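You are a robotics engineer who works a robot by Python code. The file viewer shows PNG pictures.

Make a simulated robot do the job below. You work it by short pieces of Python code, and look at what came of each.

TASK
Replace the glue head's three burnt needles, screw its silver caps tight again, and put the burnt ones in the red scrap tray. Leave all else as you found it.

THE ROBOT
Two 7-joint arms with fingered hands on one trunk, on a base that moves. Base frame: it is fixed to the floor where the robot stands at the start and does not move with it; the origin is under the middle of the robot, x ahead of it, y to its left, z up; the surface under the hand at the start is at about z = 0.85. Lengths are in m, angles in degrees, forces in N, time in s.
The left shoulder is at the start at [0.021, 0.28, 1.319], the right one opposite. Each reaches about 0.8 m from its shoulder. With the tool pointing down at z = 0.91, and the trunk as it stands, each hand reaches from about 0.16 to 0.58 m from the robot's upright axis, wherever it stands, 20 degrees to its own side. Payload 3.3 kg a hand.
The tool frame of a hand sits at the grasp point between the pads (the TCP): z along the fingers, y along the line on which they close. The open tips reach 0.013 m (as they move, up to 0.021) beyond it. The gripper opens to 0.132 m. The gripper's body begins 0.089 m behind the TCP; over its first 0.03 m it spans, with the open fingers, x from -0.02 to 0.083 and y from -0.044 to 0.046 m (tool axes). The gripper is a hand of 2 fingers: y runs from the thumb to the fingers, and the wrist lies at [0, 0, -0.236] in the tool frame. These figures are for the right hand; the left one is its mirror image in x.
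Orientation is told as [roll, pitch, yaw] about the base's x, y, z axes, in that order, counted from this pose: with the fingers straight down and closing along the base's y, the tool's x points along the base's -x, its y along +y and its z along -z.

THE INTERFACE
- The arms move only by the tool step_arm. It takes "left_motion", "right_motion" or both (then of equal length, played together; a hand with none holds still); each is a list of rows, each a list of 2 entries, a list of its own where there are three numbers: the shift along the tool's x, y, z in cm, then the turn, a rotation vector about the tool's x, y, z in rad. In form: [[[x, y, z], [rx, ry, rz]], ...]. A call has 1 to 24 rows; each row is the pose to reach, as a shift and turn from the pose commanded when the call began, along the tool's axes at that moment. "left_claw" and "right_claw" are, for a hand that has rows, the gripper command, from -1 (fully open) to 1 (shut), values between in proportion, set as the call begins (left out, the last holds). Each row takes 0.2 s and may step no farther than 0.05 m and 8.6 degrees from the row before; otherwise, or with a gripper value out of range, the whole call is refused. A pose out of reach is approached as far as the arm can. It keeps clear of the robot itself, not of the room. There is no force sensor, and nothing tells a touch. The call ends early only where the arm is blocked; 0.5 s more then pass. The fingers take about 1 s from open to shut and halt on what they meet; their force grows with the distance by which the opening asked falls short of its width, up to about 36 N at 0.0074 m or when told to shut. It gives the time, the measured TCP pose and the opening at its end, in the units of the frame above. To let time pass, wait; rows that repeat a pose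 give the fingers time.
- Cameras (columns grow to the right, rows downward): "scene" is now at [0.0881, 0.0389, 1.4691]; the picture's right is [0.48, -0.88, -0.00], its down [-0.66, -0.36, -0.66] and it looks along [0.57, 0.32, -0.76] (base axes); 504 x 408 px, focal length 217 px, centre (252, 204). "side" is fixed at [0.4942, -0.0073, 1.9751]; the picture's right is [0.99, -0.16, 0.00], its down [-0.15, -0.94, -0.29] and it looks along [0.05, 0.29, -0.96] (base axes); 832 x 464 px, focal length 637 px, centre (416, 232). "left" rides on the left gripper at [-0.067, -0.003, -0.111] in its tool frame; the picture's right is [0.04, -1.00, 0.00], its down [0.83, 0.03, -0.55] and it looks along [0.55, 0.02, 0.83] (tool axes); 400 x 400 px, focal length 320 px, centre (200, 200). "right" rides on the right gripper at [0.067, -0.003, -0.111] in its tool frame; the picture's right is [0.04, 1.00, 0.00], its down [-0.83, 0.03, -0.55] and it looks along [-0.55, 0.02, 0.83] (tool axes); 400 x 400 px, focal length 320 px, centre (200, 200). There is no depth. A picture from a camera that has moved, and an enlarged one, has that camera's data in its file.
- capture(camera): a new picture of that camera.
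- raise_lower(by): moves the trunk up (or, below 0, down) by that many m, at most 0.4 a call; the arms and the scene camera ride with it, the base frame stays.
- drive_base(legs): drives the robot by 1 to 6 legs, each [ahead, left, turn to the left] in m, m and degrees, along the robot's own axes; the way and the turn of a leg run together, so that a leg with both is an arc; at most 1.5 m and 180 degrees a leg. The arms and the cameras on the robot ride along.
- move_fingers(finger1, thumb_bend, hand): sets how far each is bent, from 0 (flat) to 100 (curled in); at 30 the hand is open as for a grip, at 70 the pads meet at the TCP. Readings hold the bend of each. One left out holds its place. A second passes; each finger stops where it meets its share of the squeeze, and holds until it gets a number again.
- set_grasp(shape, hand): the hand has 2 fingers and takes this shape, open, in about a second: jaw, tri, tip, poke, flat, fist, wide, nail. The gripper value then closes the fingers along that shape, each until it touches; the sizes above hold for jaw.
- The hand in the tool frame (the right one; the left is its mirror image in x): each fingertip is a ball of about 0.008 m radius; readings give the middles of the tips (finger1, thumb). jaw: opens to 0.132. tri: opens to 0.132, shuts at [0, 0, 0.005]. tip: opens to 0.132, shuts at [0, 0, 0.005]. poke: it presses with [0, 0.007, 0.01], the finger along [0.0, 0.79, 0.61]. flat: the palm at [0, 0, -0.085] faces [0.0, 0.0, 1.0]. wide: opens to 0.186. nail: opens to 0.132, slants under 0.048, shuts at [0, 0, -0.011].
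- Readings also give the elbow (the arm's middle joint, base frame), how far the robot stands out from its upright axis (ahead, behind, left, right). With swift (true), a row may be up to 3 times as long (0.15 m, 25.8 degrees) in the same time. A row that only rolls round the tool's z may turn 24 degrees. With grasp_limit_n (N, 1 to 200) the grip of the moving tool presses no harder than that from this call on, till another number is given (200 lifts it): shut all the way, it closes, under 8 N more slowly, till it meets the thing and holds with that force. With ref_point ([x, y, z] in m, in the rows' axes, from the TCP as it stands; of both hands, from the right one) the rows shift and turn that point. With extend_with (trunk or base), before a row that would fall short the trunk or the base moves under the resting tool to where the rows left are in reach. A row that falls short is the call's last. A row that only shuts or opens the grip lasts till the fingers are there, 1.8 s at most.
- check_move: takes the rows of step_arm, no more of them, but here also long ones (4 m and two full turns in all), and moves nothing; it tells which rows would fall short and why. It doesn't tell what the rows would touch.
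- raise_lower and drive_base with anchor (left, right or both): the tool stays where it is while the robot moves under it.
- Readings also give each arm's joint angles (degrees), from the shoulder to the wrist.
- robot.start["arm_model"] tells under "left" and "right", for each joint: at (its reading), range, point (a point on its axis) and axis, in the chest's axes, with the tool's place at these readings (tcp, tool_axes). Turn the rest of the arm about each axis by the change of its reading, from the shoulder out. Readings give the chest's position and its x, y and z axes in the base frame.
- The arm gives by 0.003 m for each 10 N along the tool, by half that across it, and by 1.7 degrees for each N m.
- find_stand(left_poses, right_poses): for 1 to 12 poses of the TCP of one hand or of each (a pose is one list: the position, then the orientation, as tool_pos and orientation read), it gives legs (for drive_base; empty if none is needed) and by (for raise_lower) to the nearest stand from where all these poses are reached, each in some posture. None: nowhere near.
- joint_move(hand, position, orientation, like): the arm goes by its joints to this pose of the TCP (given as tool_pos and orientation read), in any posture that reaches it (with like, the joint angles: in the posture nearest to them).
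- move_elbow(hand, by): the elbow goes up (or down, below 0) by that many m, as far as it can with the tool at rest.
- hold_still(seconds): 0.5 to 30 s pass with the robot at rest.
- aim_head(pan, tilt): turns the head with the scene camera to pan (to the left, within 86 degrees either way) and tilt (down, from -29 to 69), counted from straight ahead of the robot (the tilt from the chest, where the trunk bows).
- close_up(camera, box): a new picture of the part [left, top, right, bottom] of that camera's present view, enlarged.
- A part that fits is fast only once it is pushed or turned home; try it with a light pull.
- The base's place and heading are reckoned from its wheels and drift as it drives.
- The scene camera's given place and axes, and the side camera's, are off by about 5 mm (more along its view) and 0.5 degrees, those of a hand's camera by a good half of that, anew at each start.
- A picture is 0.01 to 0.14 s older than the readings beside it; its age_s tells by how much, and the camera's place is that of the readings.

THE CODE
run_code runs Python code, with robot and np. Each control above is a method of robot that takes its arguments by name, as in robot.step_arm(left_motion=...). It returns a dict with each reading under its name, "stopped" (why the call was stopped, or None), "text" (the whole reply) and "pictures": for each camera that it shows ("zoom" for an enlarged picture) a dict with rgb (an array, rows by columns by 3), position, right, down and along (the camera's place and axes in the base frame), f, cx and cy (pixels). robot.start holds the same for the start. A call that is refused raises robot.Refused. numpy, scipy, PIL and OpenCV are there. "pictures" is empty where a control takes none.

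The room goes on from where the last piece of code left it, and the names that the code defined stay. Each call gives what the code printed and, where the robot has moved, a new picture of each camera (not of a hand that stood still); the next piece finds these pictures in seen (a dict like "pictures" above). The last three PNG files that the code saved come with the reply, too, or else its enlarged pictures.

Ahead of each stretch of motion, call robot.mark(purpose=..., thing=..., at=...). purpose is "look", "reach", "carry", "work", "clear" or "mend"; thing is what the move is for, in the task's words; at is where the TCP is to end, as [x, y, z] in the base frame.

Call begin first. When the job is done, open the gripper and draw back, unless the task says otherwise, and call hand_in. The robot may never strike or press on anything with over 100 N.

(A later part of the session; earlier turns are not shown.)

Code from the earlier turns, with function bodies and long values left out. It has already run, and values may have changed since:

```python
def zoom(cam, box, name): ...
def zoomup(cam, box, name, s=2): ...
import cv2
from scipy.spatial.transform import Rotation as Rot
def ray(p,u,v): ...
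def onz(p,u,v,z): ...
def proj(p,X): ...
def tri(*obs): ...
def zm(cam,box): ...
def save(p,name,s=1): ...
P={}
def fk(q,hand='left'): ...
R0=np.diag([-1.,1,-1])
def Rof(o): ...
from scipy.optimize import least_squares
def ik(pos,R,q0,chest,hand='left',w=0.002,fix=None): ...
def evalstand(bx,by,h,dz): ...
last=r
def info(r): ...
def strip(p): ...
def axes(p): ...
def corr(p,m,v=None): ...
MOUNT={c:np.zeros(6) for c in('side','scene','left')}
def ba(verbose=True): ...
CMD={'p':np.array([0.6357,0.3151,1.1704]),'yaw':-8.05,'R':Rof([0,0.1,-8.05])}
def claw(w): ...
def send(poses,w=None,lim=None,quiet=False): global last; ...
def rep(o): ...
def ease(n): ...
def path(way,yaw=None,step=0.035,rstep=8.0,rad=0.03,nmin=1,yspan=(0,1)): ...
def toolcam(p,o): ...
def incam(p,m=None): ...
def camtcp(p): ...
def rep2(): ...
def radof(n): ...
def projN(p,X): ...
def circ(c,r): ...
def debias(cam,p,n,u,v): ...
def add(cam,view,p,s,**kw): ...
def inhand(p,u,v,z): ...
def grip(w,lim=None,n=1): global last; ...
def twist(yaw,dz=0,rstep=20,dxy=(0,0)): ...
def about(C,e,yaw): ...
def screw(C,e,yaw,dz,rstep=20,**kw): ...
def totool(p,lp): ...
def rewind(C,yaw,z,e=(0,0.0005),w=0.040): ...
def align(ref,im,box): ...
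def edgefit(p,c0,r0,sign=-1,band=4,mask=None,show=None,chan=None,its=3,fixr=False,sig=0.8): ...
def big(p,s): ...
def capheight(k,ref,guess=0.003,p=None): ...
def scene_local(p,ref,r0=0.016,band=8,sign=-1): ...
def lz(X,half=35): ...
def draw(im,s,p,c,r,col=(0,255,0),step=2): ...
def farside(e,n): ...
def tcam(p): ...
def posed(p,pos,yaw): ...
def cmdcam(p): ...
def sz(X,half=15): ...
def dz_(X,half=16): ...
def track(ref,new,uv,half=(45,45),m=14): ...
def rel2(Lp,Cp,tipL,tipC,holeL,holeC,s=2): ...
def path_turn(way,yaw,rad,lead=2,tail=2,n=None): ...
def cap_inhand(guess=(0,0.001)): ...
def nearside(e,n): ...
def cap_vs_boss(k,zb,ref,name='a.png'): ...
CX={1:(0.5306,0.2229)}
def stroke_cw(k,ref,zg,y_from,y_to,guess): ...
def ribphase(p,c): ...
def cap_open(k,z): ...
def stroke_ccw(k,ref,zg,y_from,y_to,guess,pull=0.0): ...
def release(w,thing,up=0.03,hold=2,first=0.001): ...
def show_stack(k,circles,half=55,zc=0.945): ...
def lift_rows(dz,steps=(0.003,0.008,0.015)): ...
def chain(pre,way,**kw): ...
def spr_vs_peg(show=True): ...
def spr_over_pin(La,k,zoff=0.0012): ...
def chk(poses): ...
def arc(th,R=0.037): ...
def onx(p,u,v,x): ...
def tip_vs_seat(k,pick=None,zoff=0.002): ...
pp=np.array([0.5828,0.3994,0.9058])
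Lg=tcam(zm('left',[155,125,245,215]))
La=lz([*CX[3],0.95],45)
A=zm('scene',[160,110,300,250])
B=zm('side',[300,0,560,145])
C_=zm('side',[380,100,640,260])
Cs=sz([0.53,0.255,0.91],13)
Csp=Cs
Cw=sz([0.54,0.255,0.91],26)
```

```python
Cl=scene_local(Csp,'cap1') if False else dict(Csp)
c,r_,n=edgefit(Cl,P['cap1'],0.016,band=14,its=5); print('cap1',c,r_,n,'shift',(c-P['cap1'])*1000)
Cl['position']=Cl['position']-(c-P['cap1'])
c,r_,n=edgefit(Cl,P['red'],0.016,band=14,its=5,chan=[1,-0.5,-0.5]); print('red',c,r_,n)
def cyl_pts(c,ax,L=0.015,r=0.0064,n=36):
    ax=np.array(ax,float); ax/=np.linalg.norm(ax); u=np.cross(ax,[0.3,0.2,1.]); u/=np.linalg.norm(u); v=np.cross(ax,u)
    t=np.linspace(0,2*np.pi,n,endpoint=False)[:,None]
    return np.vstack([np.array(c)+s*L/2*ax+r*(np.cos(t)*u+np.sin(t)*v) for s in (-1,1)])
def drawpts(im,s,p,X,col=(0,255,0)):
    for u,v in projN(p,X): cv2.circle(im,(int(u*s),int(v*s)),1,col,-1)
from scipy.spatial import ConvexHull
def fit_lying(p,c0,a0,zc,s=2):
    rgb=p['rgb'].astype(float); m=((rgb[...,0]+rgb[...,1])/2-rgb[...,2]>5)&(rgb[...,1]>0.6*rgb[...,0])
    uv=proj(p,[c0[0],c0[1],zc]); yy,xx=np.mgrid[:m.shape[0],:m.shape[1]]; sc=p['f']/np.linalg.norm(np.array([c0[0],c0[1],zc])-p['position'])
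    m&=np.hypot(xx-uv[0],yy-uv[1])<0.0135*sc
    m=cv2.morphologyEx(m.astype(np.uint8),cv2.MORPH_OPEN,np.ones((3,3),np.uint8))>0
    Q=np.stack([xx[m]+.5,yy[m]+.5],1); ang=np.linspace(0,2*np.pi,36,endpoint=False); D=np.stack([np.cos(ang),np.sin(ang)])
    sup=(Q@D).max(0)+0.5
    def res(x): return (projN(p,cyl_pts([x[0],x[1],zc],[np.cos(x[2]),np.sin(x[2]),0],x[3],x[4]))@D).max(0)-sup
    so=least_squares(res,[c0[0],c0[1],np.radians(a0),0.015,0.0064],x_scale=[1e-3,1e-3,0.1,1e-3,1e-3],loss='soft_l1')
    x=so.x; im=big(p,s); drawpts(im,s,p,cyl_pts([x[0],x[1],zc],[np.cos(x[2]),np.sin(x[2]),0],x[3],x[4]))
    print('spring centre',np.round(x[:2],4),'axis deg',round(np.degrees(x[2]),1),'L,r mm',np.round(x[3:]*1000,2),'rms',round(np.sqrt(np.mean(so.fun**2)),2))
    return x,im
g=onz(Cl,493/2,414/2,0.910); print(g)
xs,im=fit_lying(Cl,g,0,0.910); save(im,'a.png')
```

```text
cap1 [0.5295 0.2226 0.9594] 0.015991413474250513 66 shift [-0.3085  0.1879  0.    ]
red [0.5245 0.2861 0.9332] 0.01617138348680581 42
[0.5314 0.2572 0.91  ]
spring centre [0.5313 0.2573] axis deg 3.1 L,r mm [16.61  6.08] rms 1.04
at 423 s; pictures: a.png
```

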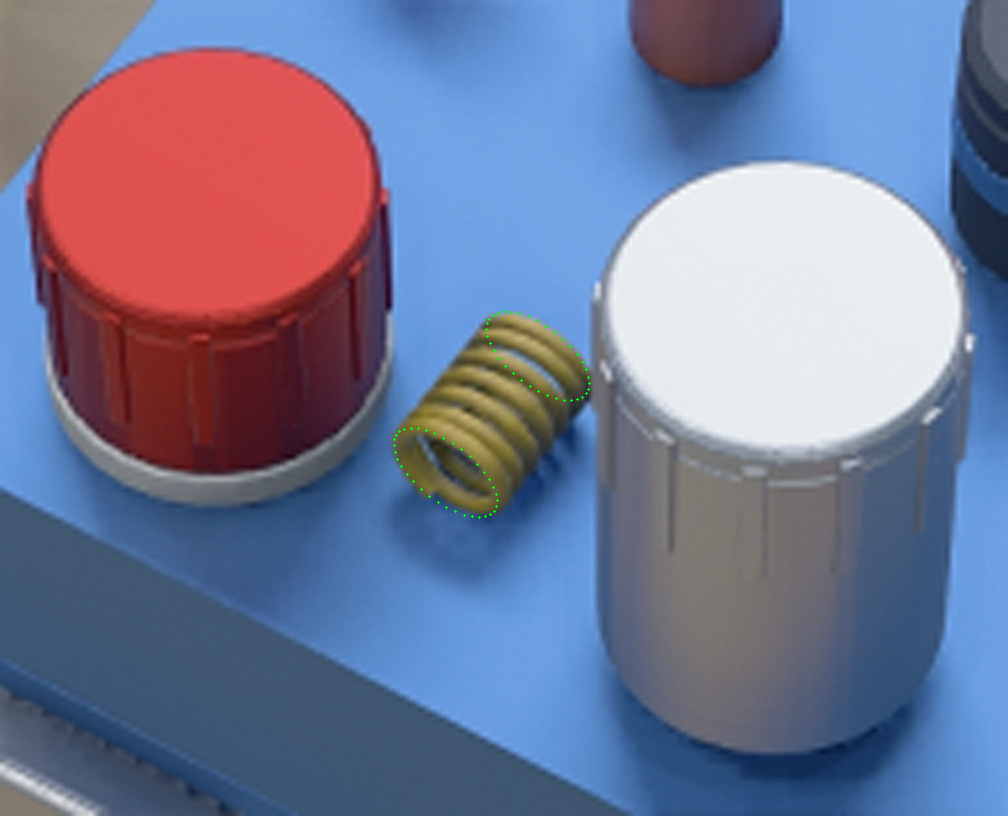

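```python
robot.mark(purpose="mend", thing="third spring, dropped on the glue head", at=[0.5321,0.2577,0.916])
send(path([(0.5412,0.1005,0.995),(0.5321,0.2575,0.995),(0.5321,0.2575,0.928)],yaw=93,rad=[0.02,0.02],step=0.028),w=0.028); rep2()
La=lz([0.532,0.2577,0.915],55); im=big(La,2)
drawpts(im,2,La,cyl_pts([*CMD['p'][:2],0.9088],[np.cos(0.05),np.sin(0.05),0],0.0166,0.0061)); save(im,'a.png')
Cs=sz([0.53,0.255,0.915],13); save(Cs,'b.png',2)
```

```text
t 426.1 cmd [0.5321 0.2575 0.928 ] 93.0 | err mm [-1.3  1.3 -0.3] ori [0.0, 0.0, 93.3] w 0.0267 tips [[-0.0002, 0.0218, 0.0057], [-0.0002, -0.0222, 0.0051]] q [96.8, 44.8, -123.5, 111.0, -61.2, -5.8, -15.3]
  cam-derived err mm [-2.4  0.5 -0.7] ori [ 0.09 -0.04 93.3 ]
at 426 s; pictures: scene, left, side, a.png, b.png
```

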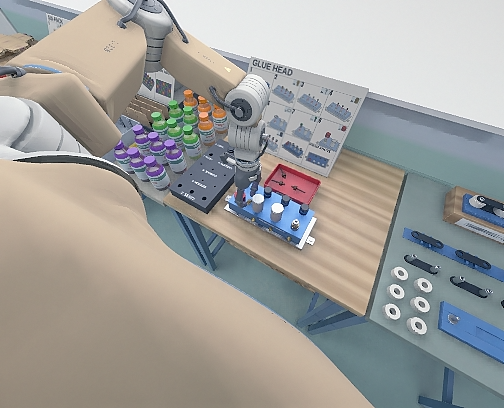

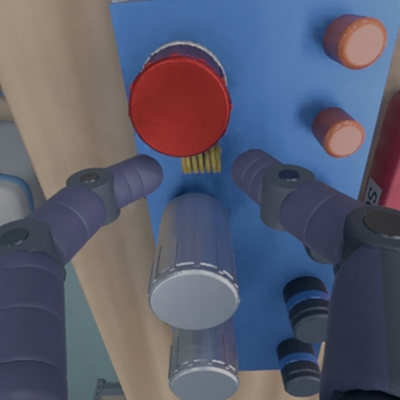

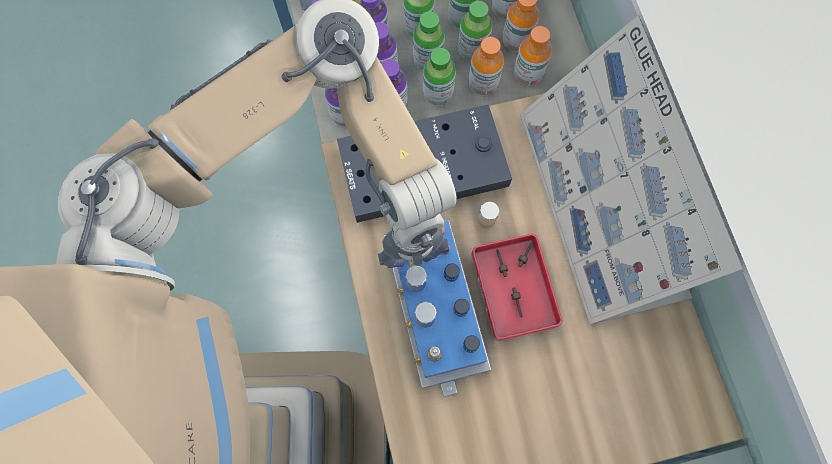

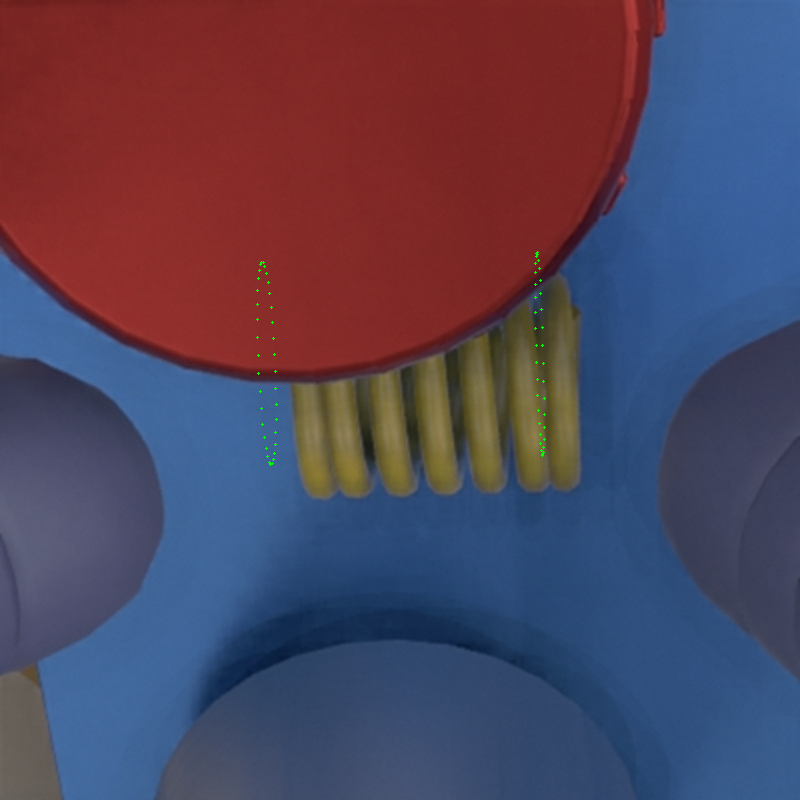

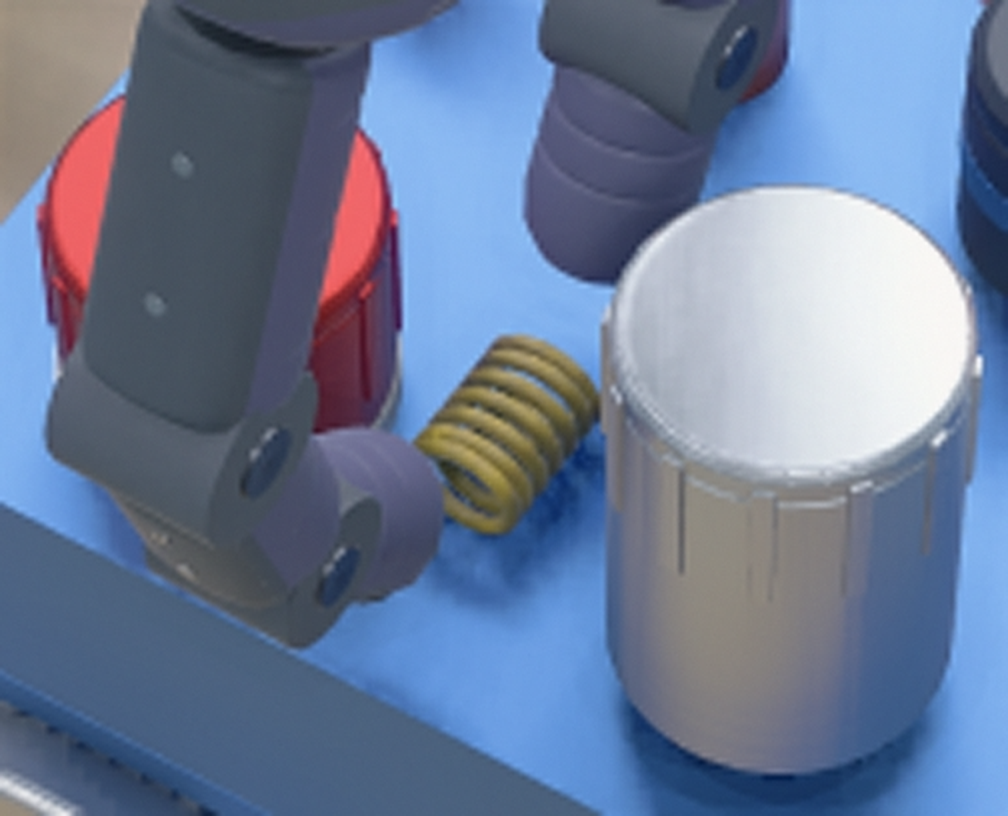

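```python
send(path([(0.5333,0.2568,0.9172)],step=0.006)); rep2()
La=lz([0.532,0.2577,0.912],55); im=big(La,2)
drawpts(im,2,La,cyl_pts([*CMD['p'][:2],CMD['p'][2]-0.0070],[np.cos(0.05),np.sin(0.05),0],0.0166,0.0064)); save(im,'a.png')
Cs=sz([0.53,0.255,0.915],13); save(Cs,'b.png',2)
```

```text
t 427.1 cmd [0.5333 0.2568 0.9172] 93.0 | err mm [-0.1  0.6  1.5] ori [0.0, 0.0, 93.3] w 0.0267 tips [[-0.0002, 0.0218, 0.0057], [-0.0002, -0.0222, 0.0051]] q [95.0, 44.1, -123.6, 109.3, -60.0, -6.6, -16.3]
  cam-derived err mm [-1.8  0.4 -1.1] ori [-0.01  0.08 93.26]
at 427 s; pictures: scene, left, side, a.png, b.png
```

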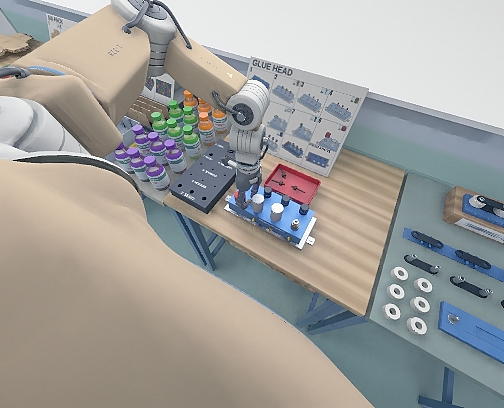

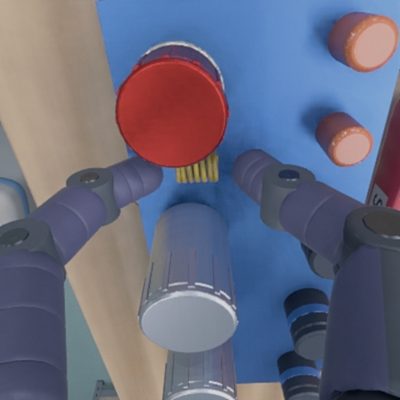

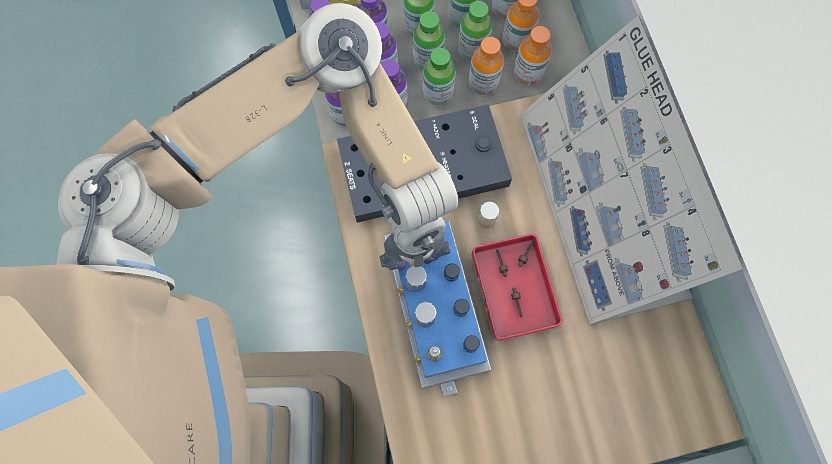

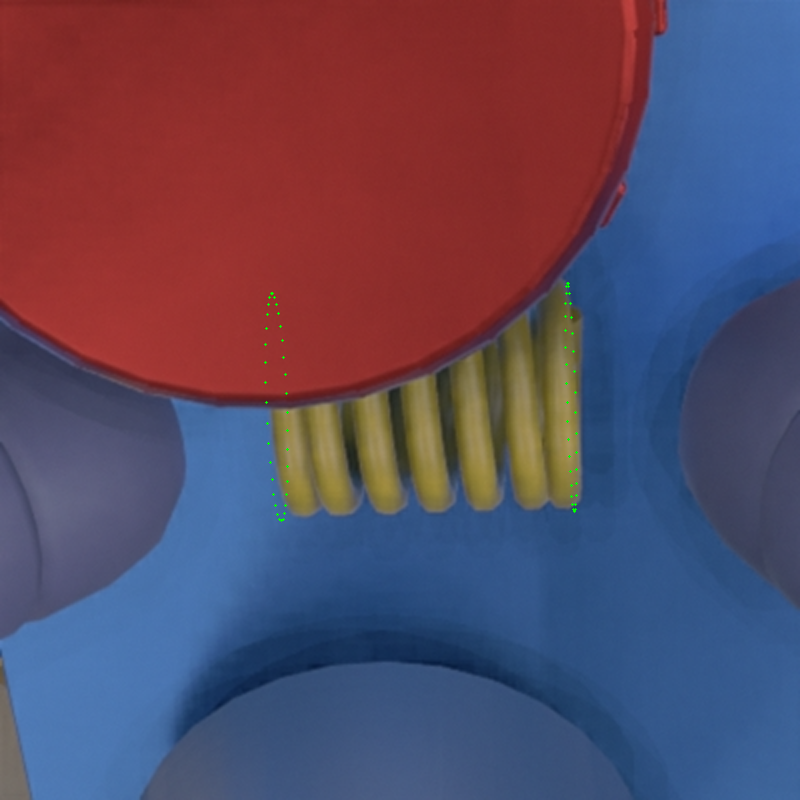

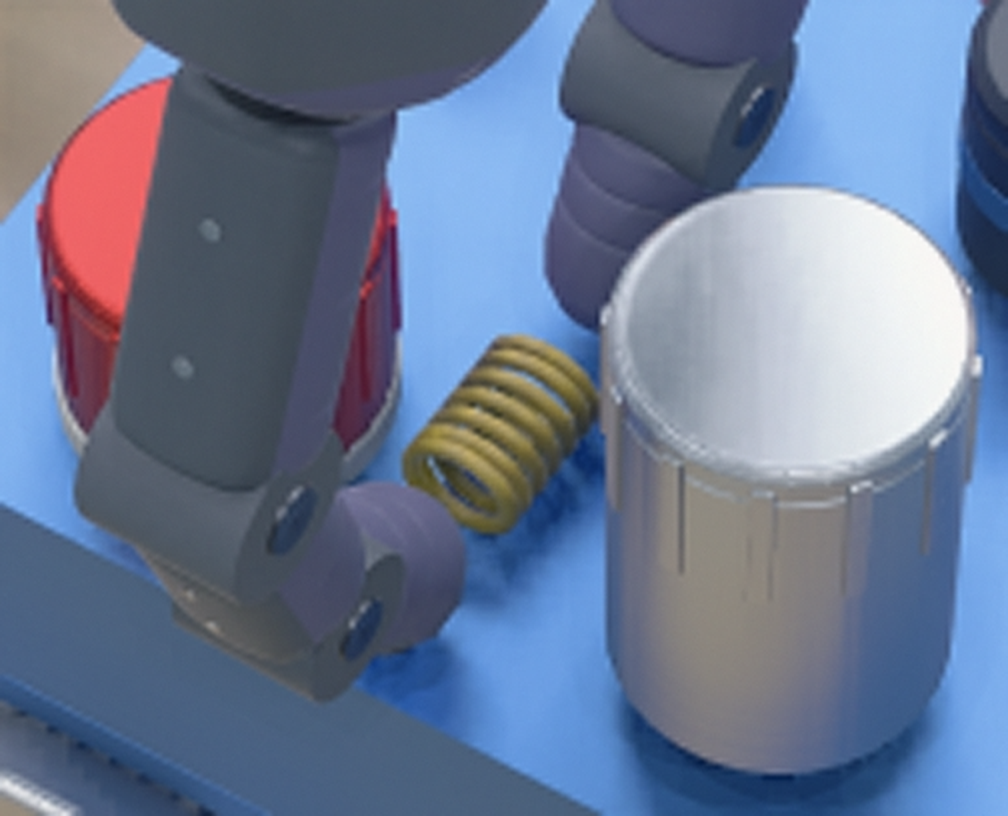

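```python
Sb=corr(zm('side',[483-27,144-15,483+27,144+15]),MOUNT['side']); save(Sb,'a.png',1.5)
g=onz(Sb,416,232,0.90); print(g)
Cb=sz(g,10); save(Cb,'b.png',2)
print(robot.start['arm_model']['left'] if False else [(j.get('range')) for j in robot.start['arm_model']['left']['joints']] if 'joints' in robot.start['arm_model']['left'] else robot.start['arm_model']['left'])
```

```text
[0.6914 0.4595 0.9   ]
{'at': [131.36, 35.46, -130.63, 77.95, -83.83, 34.29, -147.5], 'range': [[-66.0, 170.0], [-23.0, 147.0], [-147.0, 147.0], [2.0, 144.0], [-84.0, 84.0], [-115.0, 115.0], [-172.0, 172.0]], 'point': [[0.0146, 0.2139, 0.001], [0.0146, 0.2799, 0.001], [0.0678, 0.3306, 0.0483], [0.2136, 0.4314, 0.153], [0.3986, 0.3554, 0.1537], [0.4208, 0.389, 0.0956], [0.4215, 0.3891, 0.0406]], 'axis': [[0.0, -1.0, -0.0002], [-0.6638, -0.0002, 0.7479], [-0.6091, -0.5801, -0.5408], [0.2212, 0.5306, -0.8183], [-0.4366, -0.6964, -0.5696], [-0.8432, 0.5376, -0.0108], [-0.0132, -0.0005, 0.9999]], 'slides': [False, False, False, False, False, False, False], 'tcp': [0.4239, 0.3892, -0.1408], 'tool_axes': [[-0.9999, 0.0003, -0.0132], [0.0003, 1.0, 0.0005], [0.0132, 0.0005, -0.9999]]}
at 427 s; pictures: a.png, b.png
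```

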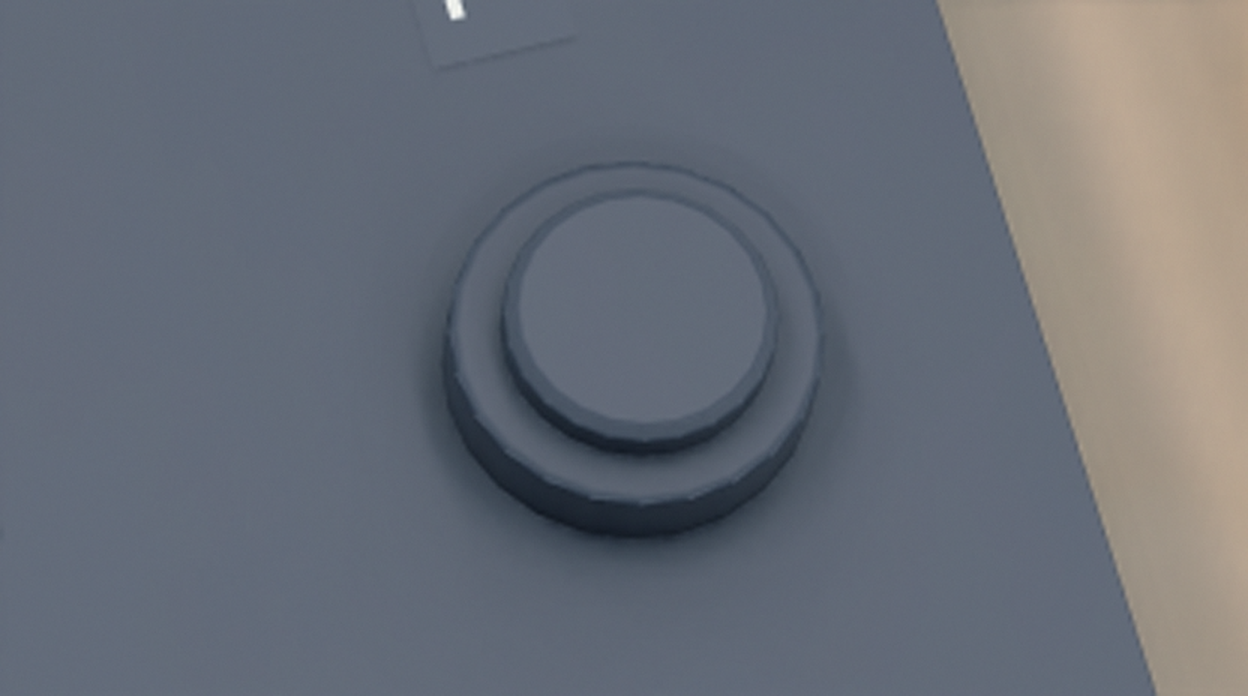

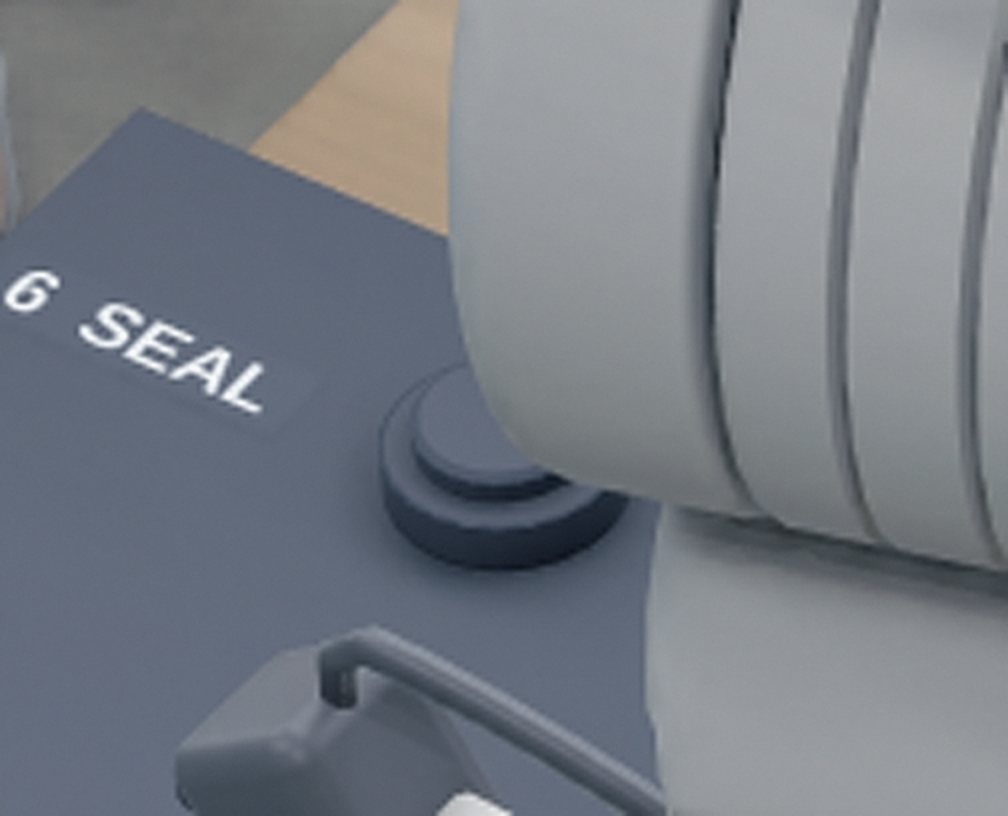

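```python
c,r_,n=edgefit(Sb,onz(Sb,642/1.5,311/1.5,0.9015),0.010,band=6,its=4); print('boss',c,r_,n); BOSS=c
print(tri((Sb,642/1.5,311/1.5),(Cb,501/2,420/2)))
def RT(yaw,b): return Rof([0,0,yaw])@Rot.from_euler('y',b,degrees=True).as_matrix()
def PS(p,yaw,b): return (np.array(p,float),yaw,RT(yaw,b))
B0=np.array([0.687,0.460])
for b1 in (0,-15):
    print(b1,chk([PS((0.5333,0.2568,0.985),93,0),PS((*B0,0.97),93,b1),PS((*B0,0.913),93,b1)])[:400])
pre=[PS((0.5333,0.2568,0.985),93,0),PS((*B0,0.97),93,-10),PS((*B0,0.913),93,-10),PS((*B0,0.95),93,-10),PS((0.675,0.46,0.95),140,15),PS((0.675,0.46,0.93),183,40),PS((0.687,0.46,0.911),183,40),PS((0.687,0.46,0.96),183,40)]
print(chk(pre)[:600])
def roll_seq(p0,p1,R0_,R1_,n,sign=None):
    rv=Rot.from_matrix(R0_.T@R1_).as_rotvec()
    return [(np.array(p0)+(np.array(p1)-np.array(p0))*s,0,R0_@Rot.from_rotvec(rv*s).as_matrix()) for s in np.arange(1,n+1)/n], np.degrees(rv)
for y3 in (-30,-10,5,25,45):
    seq,rv=roll_seq((0.687,0.46,0.96),(0.62,0.42,1.0),RT(183,40),RT(10,-50),4)
    print(y3,np.round(rv),chk(pre+seq+[PS((0.541,0.1,1.0),y3,-50),PS((0.541,0.1,0.947),y3,-50)])[:500])
```

```text
boss [0.6932 0.4619 0.9015] 0.009689776389233122 71
(array([0.6935, 0.4623, 0.9001]), [0.00013782241468132444, 0.00013782241468148927])
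0 every row is in reach
left fingertips at the last pose, as now bent (base frame): [[0.665, 0.459, 0.91], [0.708, 0.462, 0.91]]
-15 every row is in reach
left fingertips at the last pose, as now bent (base frame): [[0.664, 0.461, 0.91], [0.708, 0.463, 0.91]]
every row is in reach
left fingertips at the last pose, as now bent (base frame): [[0.691, 0.439, 0.958], [0.688, 0.483, 0.958]]
-30 [ 15.  -8. 174.] left hand would fall short: row 13, 14 (row 13: joint 3, 7 at its end (1 is at the shoulder); short by 0.223 m and 28.0 degrees; another posture of the arm reaches the last pose; with extend_with the robot looks for a place from which the rows are in reach)
left fingertips at the last pose, as now bent (base frame): [[0.555, 0.117, 0.945], [0.533, 0.079, 0.945]]
-10 [ 15.  -8. 174.] left hand would fall short: row 13 (row 13: joint 3, 7 at its end (1 is at the shoulder); short by 0.219 m and 14.0 degrees; another posture of the arm reaches the last pose; with extend_with the robot looks for a place from which the rows are in reach)
left fingertips at the last pose, as now bent (base frame): [[0.549, 0.121, 0.945], [0.541, 0.078, 0.945]]
5 [ 15.  -8. 174.] every row is in reach
left fingertips at the last pose, as now bent (base frame): [[0.543, 0.122, 0.945], [0.547, 0.079, 0.945]]
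25 [ 15.  -8. 174.] left hand would fall short: row 13, 14 (row 13: the arm can't take that pose from this posture; short by 0.254 m and 12.0 degrees; the last pose is in reach with the trunk moved by 0.05 m; with extend_with the robot looks for a place from which the rows are in reach)
left fingertips at the last pose, as now bent (base frame): [[0.535, 0.122, 0.945], [0.554, 0.082, 0.945]]
45 [ 15.  -8. 174.] left hand would fall short: row 13, 14 (row 13: the arm can't take that pose from this posture; short by 0.267 m and 29.0 degrees; the last pose is in reach with the trunk moved by 0.1 m; with extend_with the robot looks for a place from which the rows are in reach)
left fingertips at the last pose, as now bent (base frame): [[0.528, 0.118, 0.945], [0.559, 0.087, 0.945]]
at 427 s; pictures: scene, side
```

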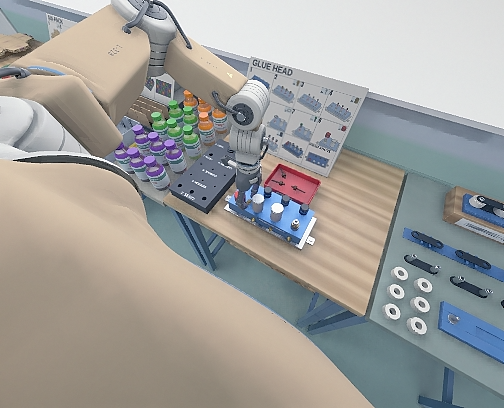

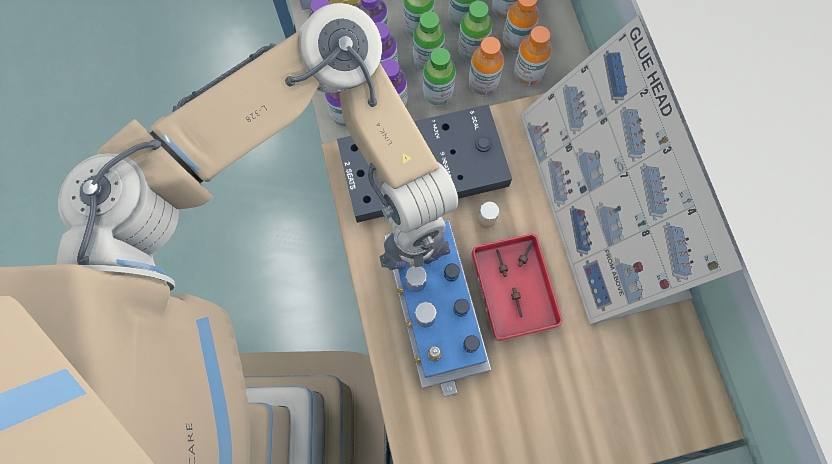

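```python
pre=[PS((0.5333,0.2568,0.985),93,0),PS((*B0,0.97),93,0),PS((*B0,0.913),93,0),PS((0.675,0.46,0.95),140,15),PS((0.687,0.46,0.911),183,45),PS((0.68,0.46,0.96),183,45)]
R1=RT(183,45)
roll=[(np.array([0.68,0.46,0.96]),0,R1@Rot.from_euler('z',a,degrees=True).as_matrix()) for a in (60,120,180)]
print(np.round(roll[-1][2]-RT(3,-45),3).max())
for y3 in (-85,-70,-55,-40,-25,-10,3,15):
    seq=[PS(np.array([0.68,0.46,0.99])+(np.array([0.541,0.1,1.0])-[0.68,0.46,0.99])*s,3+(y3-3)*s,-45) for s in np.arange(1,9)/8]
    t=chk(pre+roll+seq+[PS((0.541,0.1,0.975),y3,-45),PS((0.541,0.1,0.947),y3,-45)])
    print(y3,t.split('\n')[0][:330])
for y3 in (-70,-40,-10,5):
    o=Rot.from_matrix(RT(y3,-45)@R0.T).as_euler('xyz',degrees=True)
    print(y3,np.round(o,1),robot.find_stand(left_poses=[[0.541,0.1,0.947,*[float(v) for v in o]]])['text'][:200])
```

```text
0.0
-85 left hand would fall short: row 11, 12, 13, 14, 15, 16, 17, 18, 19 (row 11: joint 7 at its end (1 is at the shoulder); short by 0.044 m and 10.0 degrees; another posture of the arm reaches the last pose; with extend_with the robot looks for a place from which the rows are in reach)
-70 left hand would fall short: row 12, 13, 14, 15, 16, 17, 18, 19 (row 12: joint 3, 7 at its end (1 is at the shoulder); short by 0.047 m and 10.0 degrees; another posture of the arm reaches the last pose; with extend_with the robot looks for a place from which the rows are in reach)
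-55 left hand would fall short: row 13, 14, 15, 16, 17, 18, 19 (row 13: joint 3, 7 at its end (1 is at the shoulder); short by 0.047 m and 8.0 degrees; another posture of the arm reaches the last pose; with extend_with the robot looks for a place from which the rows are in reach)
-40 left hand would fall short: row 19 (row 19: joint 3, 7 at its end (1 is at the shoulder); short by 0.029 m and 0.0 degrees; another posture of the arm reaches the last pose; with extend_with the robot looks for a place from which the rows are in reach)
-25 every row is in reach
-10 left hand would fall short: row 17, 18, 19 (row 17: the arm would meet the robot's body; short by 0.016 m and 1.0 degrees; another posture of the arm reaches the last pose; with extend_with the robot looks for a place from which the rows are in reach)
3 left hand would fall short: row 17, 18, 19 (row 17: the arm would meet the robot's body; short by 0.042 m and 0.0 degrees; another posture of the arm reaches the last pose; with extend_with the robot looks for a place from which the rows are in reach)
15 left hand would fall short: row 16, 17, 18, 19 (row 16: the arm would meet the robot's body; short by 0.009 m and 0.0 degrees; another posture of the arm reaches the last pose; with extend_with the robot looks for a place from which the rows are in reach)
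-70 [ -0. -45. -70.] legs: []
by: 0.0
-40 [ -0. -45. -40.] legs: []
by: 0.0
-10 [  0. -45. -10.] legs: []
by: 0.0
5 [  0. -45.   5.] legs: []
by: 0.0
at 427 s; pictures: scene, side
```

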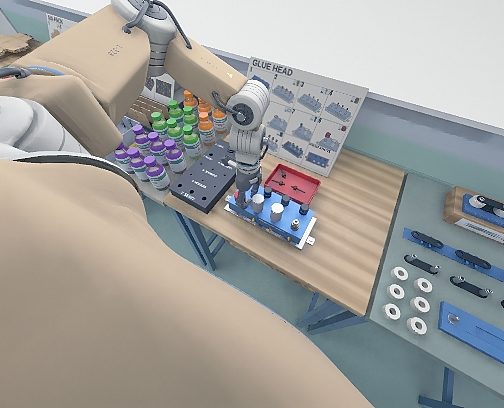

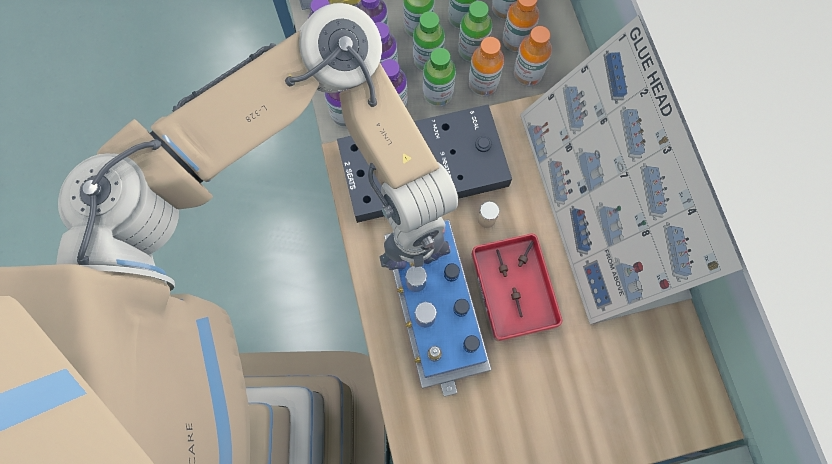

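```python
send([((0.5333,0.2568,0.9168),93)]*4,w=0,lim=5)
La=lz([0.532,0.2577,0.912],55); save(La,'c.png',2)
print(last['left_width'])
assert last['left_width']>0.008
send(lift_rows(0.03,(0.003,0.009,0.018,0.028))); rep2()
Lg=tcam(zm('left',[155,125,245,215])); save(Lg,'a.png',2)
Cs=sz([0.53,0.255,0.93],13); save(Cs,'b.png',2)
```

```text
t 428.7 cmd [0.5333 0.2568 0.9168] 93 | err mm [-0.1  0.8  2.1] ori [-0.1, 0.0, 93.4] w 0.0148 tips [[-0.0002, 0.0158, 0.0049], [0.0003, -0.0145, 0.0039]] q [95.0, 44.1, -123.6, 109.3, -60.0, -6.6, -16.3]
0.0148
t 430.0 cmd [0.5333 0.2568 0.9448] 93 | err mm [ 0.3 -0.1  1.2] ori [-0.1, 0.1, 93.4] w 0.0148 tips [[0.0004, 0.0153, 0.0054], [0.0003, -0.0145, 0.0039]] q [99.0, 45.2, -122.0, 112.5, -63.6, -4.1, -14.1]
  cam-derived err mm [-0.5 -1.5 -0.5] ori [-0.07  0.09 93.37]
at 430 s; pictures: scene, left, side, c.png, a.png, b.png
```

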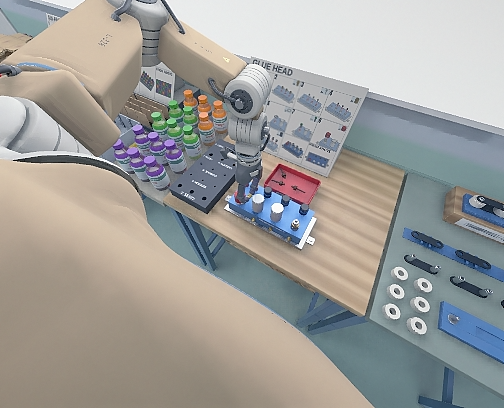

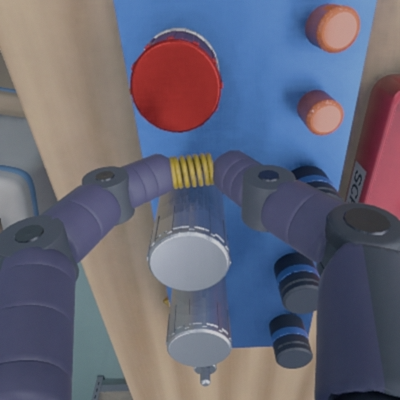

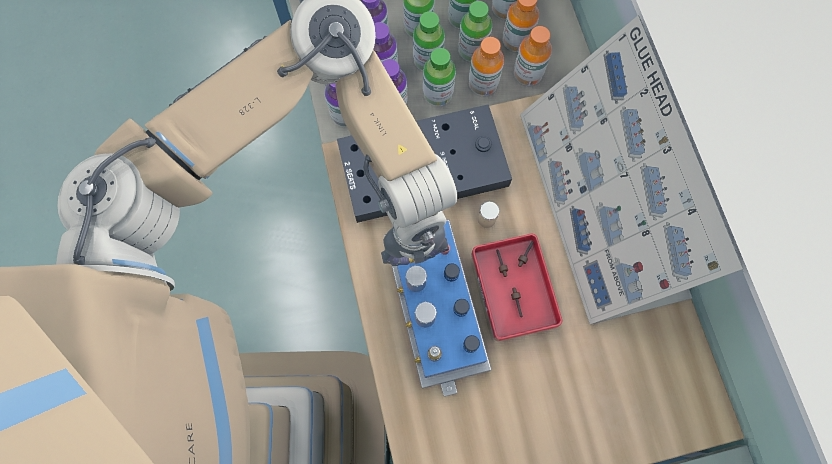

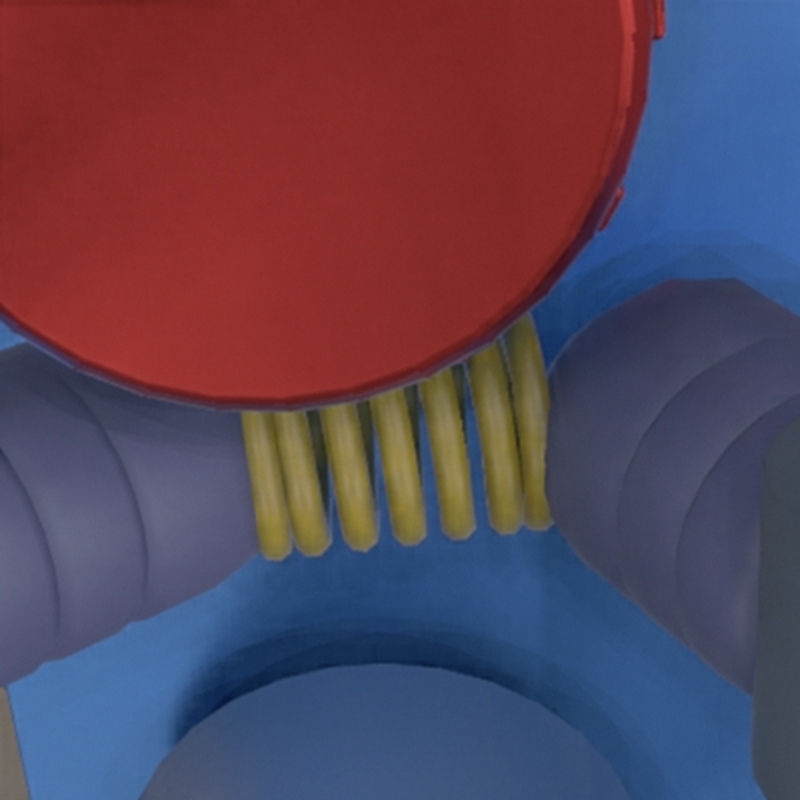

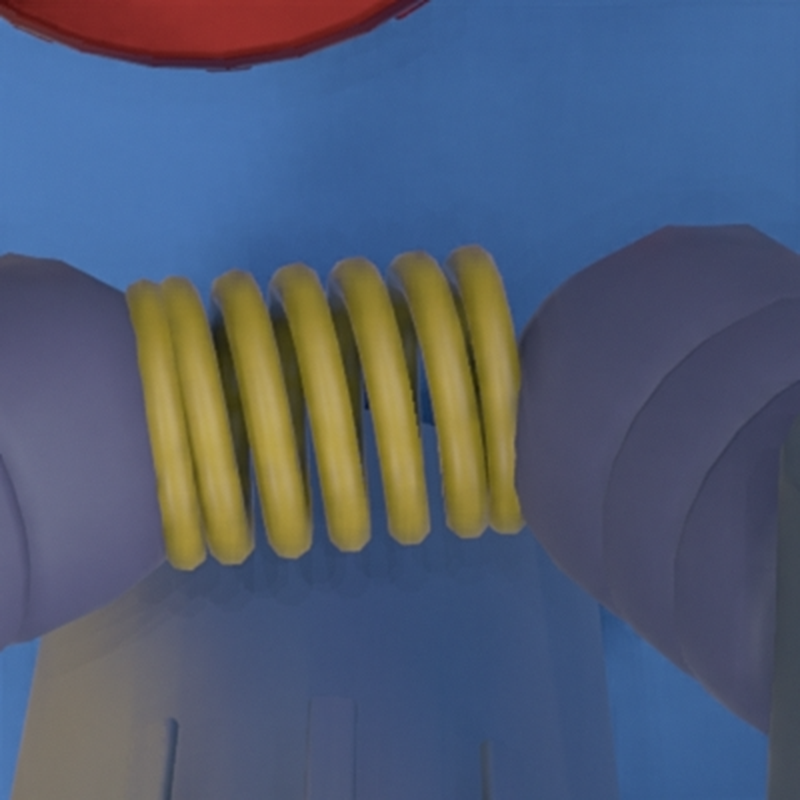

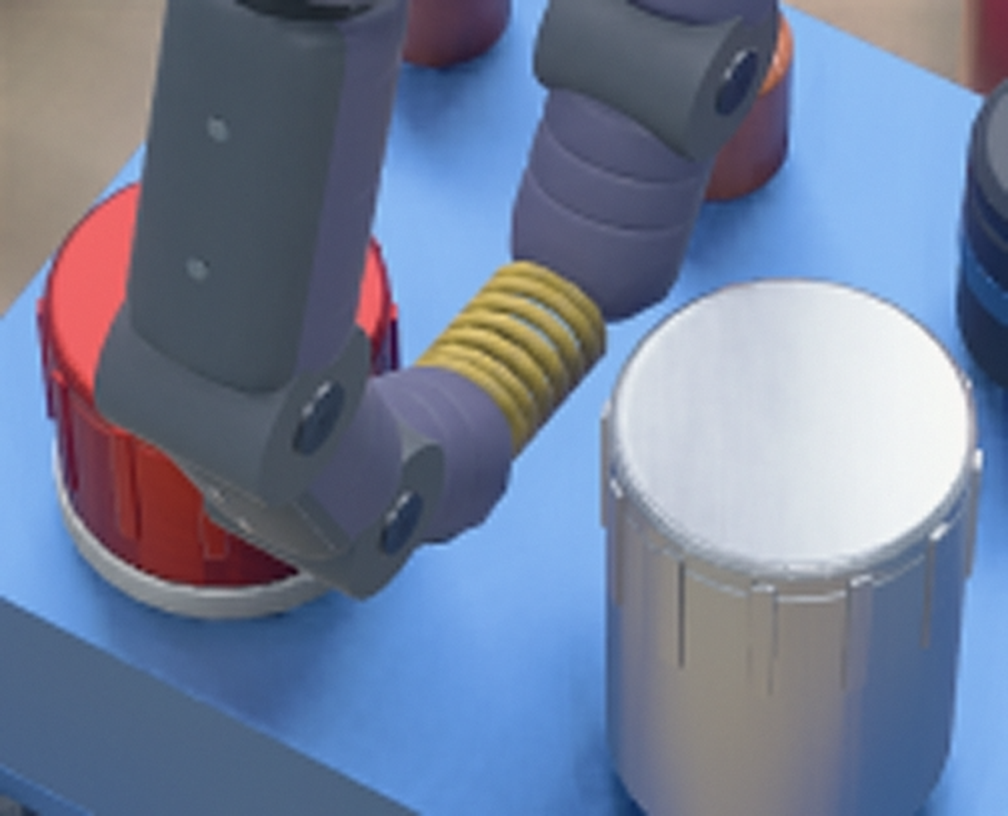

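```python
PINCH=Lg
print(proj(Lg,[0,0,0.0045])*2, [np.round(onx(Lg,335/2,406/2,x)*1000,2) for x in (0,0.0005,0.001)])
robot.mark(purpose="mend", thing="third spring, to the boss for a new grip", at=[0.690,0.462,0.914])
send(path([(0.5333,0.2568,0.968),(0.690,0.4625,0.968),(0.690,0.4625,0.921)],rad=[0.015,0.035],step=0.03)); rep2()
La=lz([0.6935,0.4623,0.905],55); im=big(La,2); save(im,'a.png')
Sb2=corr(zm('side',[483-36,144-22,483+36,144+18]),MOUNT['side']); save(Sb2,'b.png',1.3)
Cb2=sz([0.6935,0.4623,0.905],12); save(Cb2,'c.png',2)
```

```text
[366.4955 406.635 ] [array([0.  , 1.43, 4.67]), array([0.5 , 1.47, 5.59]), array([1.  , 1.52, 6.51])]
t 434.2 cmd [0.69   0.4625 0.921 ] 93.0 | err mm [1.4 0.1 1.8] ori [-0.2, -0.2, 93.3] w 0.0142 tips [[0.0004, 0.0153, 0.0054], [-0.0003, -0.0131, 0.0039]] q [83.2, 30.5, -144.4, 21.4, -51.8, 48.0, -67.0]
  cam-derived err mm [-0.6 -0.3 -0.4] ori [-0.19 -0.13 93.24]
at 434 s; pictures: scene, left, side, a.png, b.png, c.png
```

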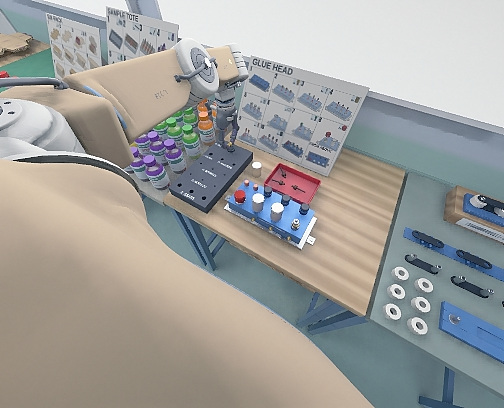

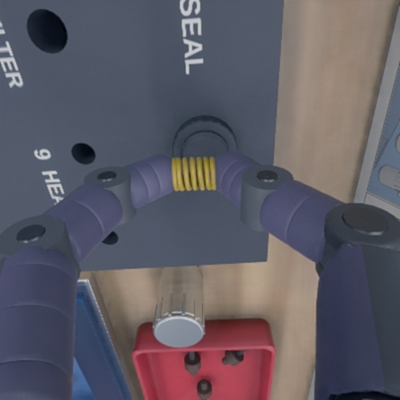

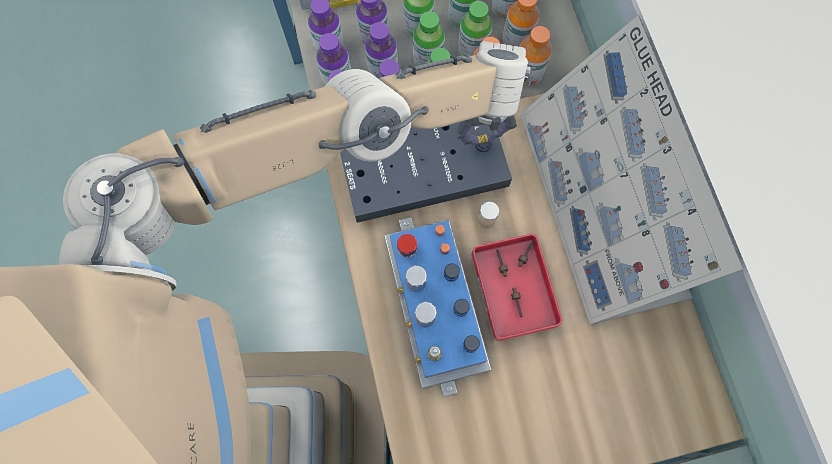

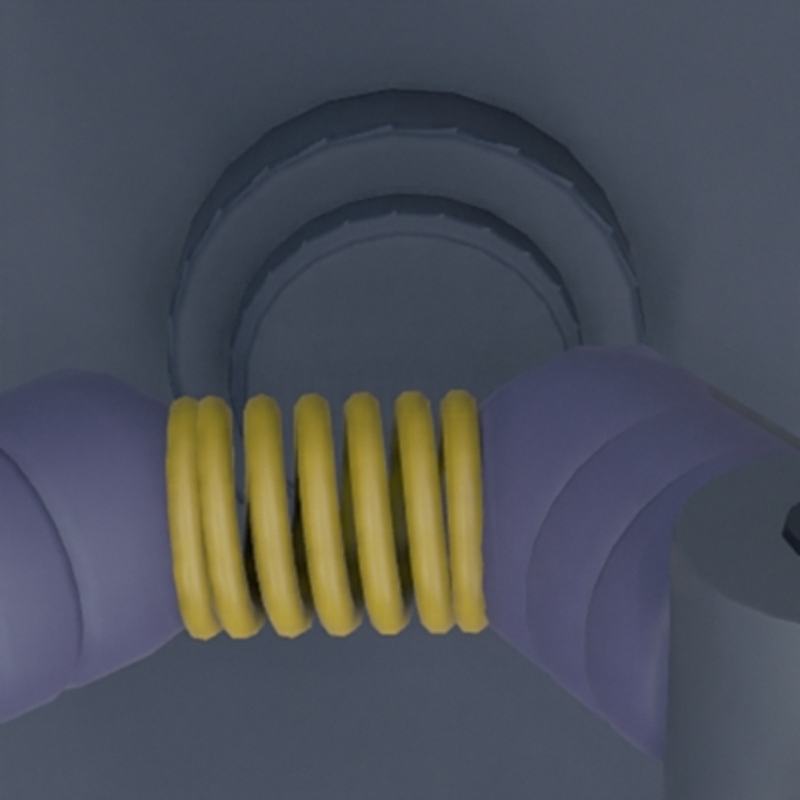

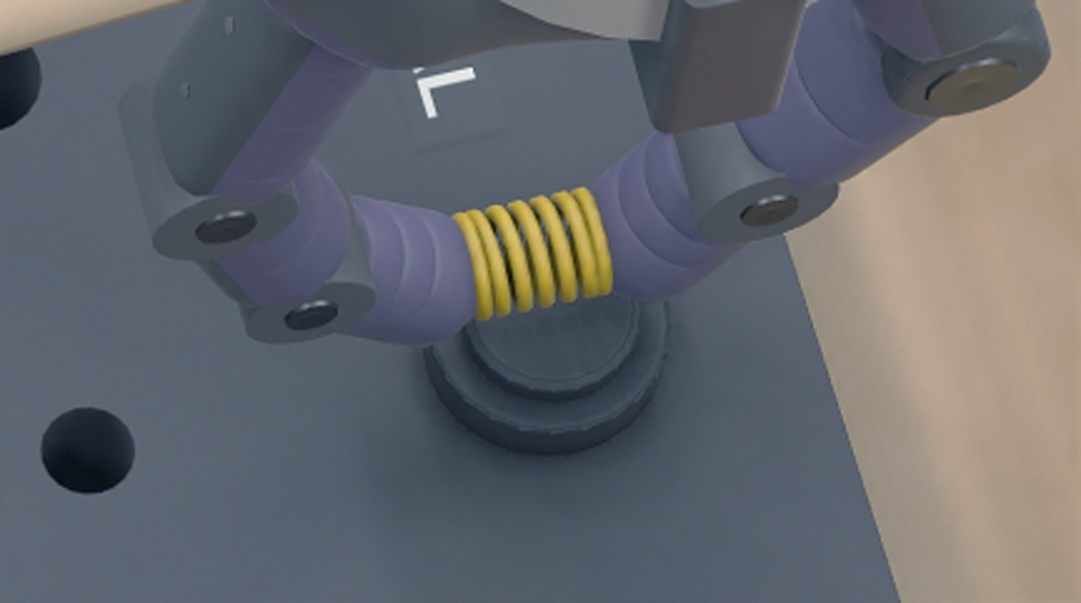

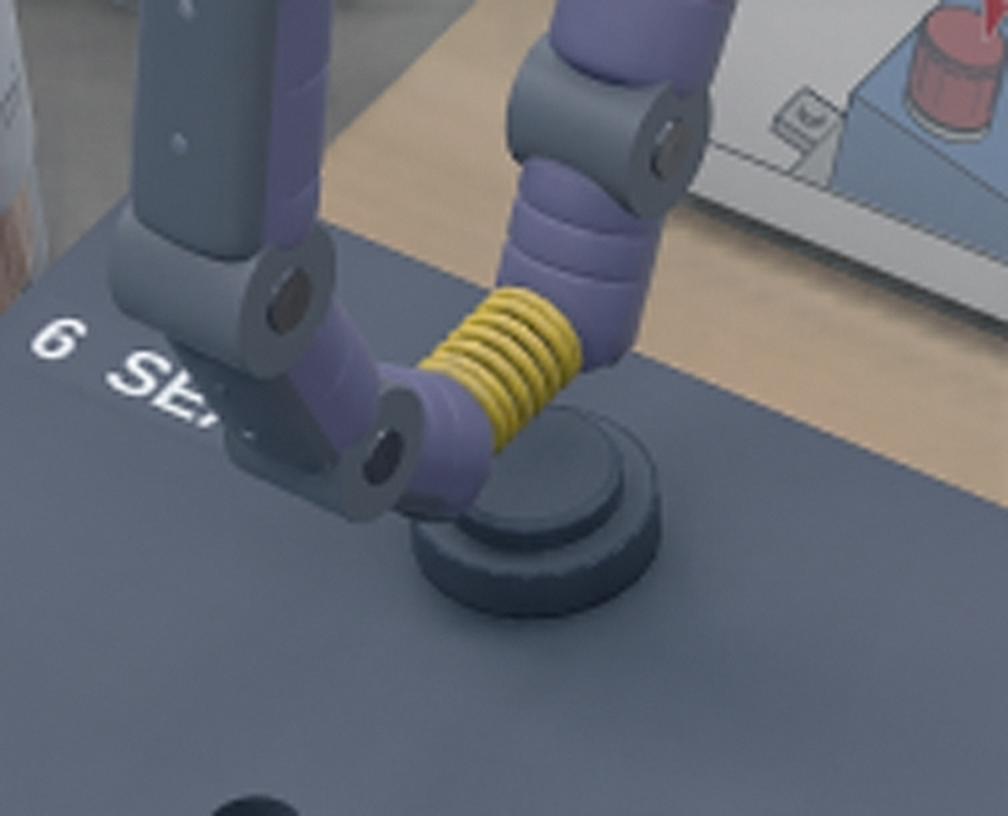

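```python
sp,e=tri((Sb2,535/1.3,253/1.3),(Cb2,497/2,373/2)); print('spring',sp,e)
bo,e=tri((Sb2,553/1.3,305/1.3),(Cb2,537/2,460/2)); print('boss',bo,e); print('rel mm',(sp-bo)*1000)
im=big(La,2); cb,rb,nb=edgefit(La,onz(La,406/2,372/2,0.9003),0.0098,sign=0,band=4,mask=lambda e,n:n[:,1]<-0.1,show=(im,2),its=3); print('boss by hand',cb,rb,nb)
print('spring by hand',onz(La,328/2,513/2,CMD['p'][2]-0.0045))
print('axis',onz(La,470/2,511/2,0.9165)-onz(La,190/2,518/2,0.9165), onz(Sb2,597/1.3,240/1.3,0.9165)-onz(Sb2,472/1.3,267/1.3,0.9165))
```

```text
spring [0.6895 0.4622 0.9171] [0.00011035616258137421, 0.00011035616258124366]
boss [0.6934 0.4614 0.9018] [0.0005244967478577514, 0.000524496747857753]
rel mm [-3.8657  0.7407 15.3079]
boss by hand [0.6939 0.4614 0.9003] 0.009700129191427886 27
spring by hand [0.6891 0.461  0.9165]
axis [0.0157 0.0006 0.    ] [0.0155 0.0011 0.    ]
at 434 s; pictures: none, as the robot has not moved
```

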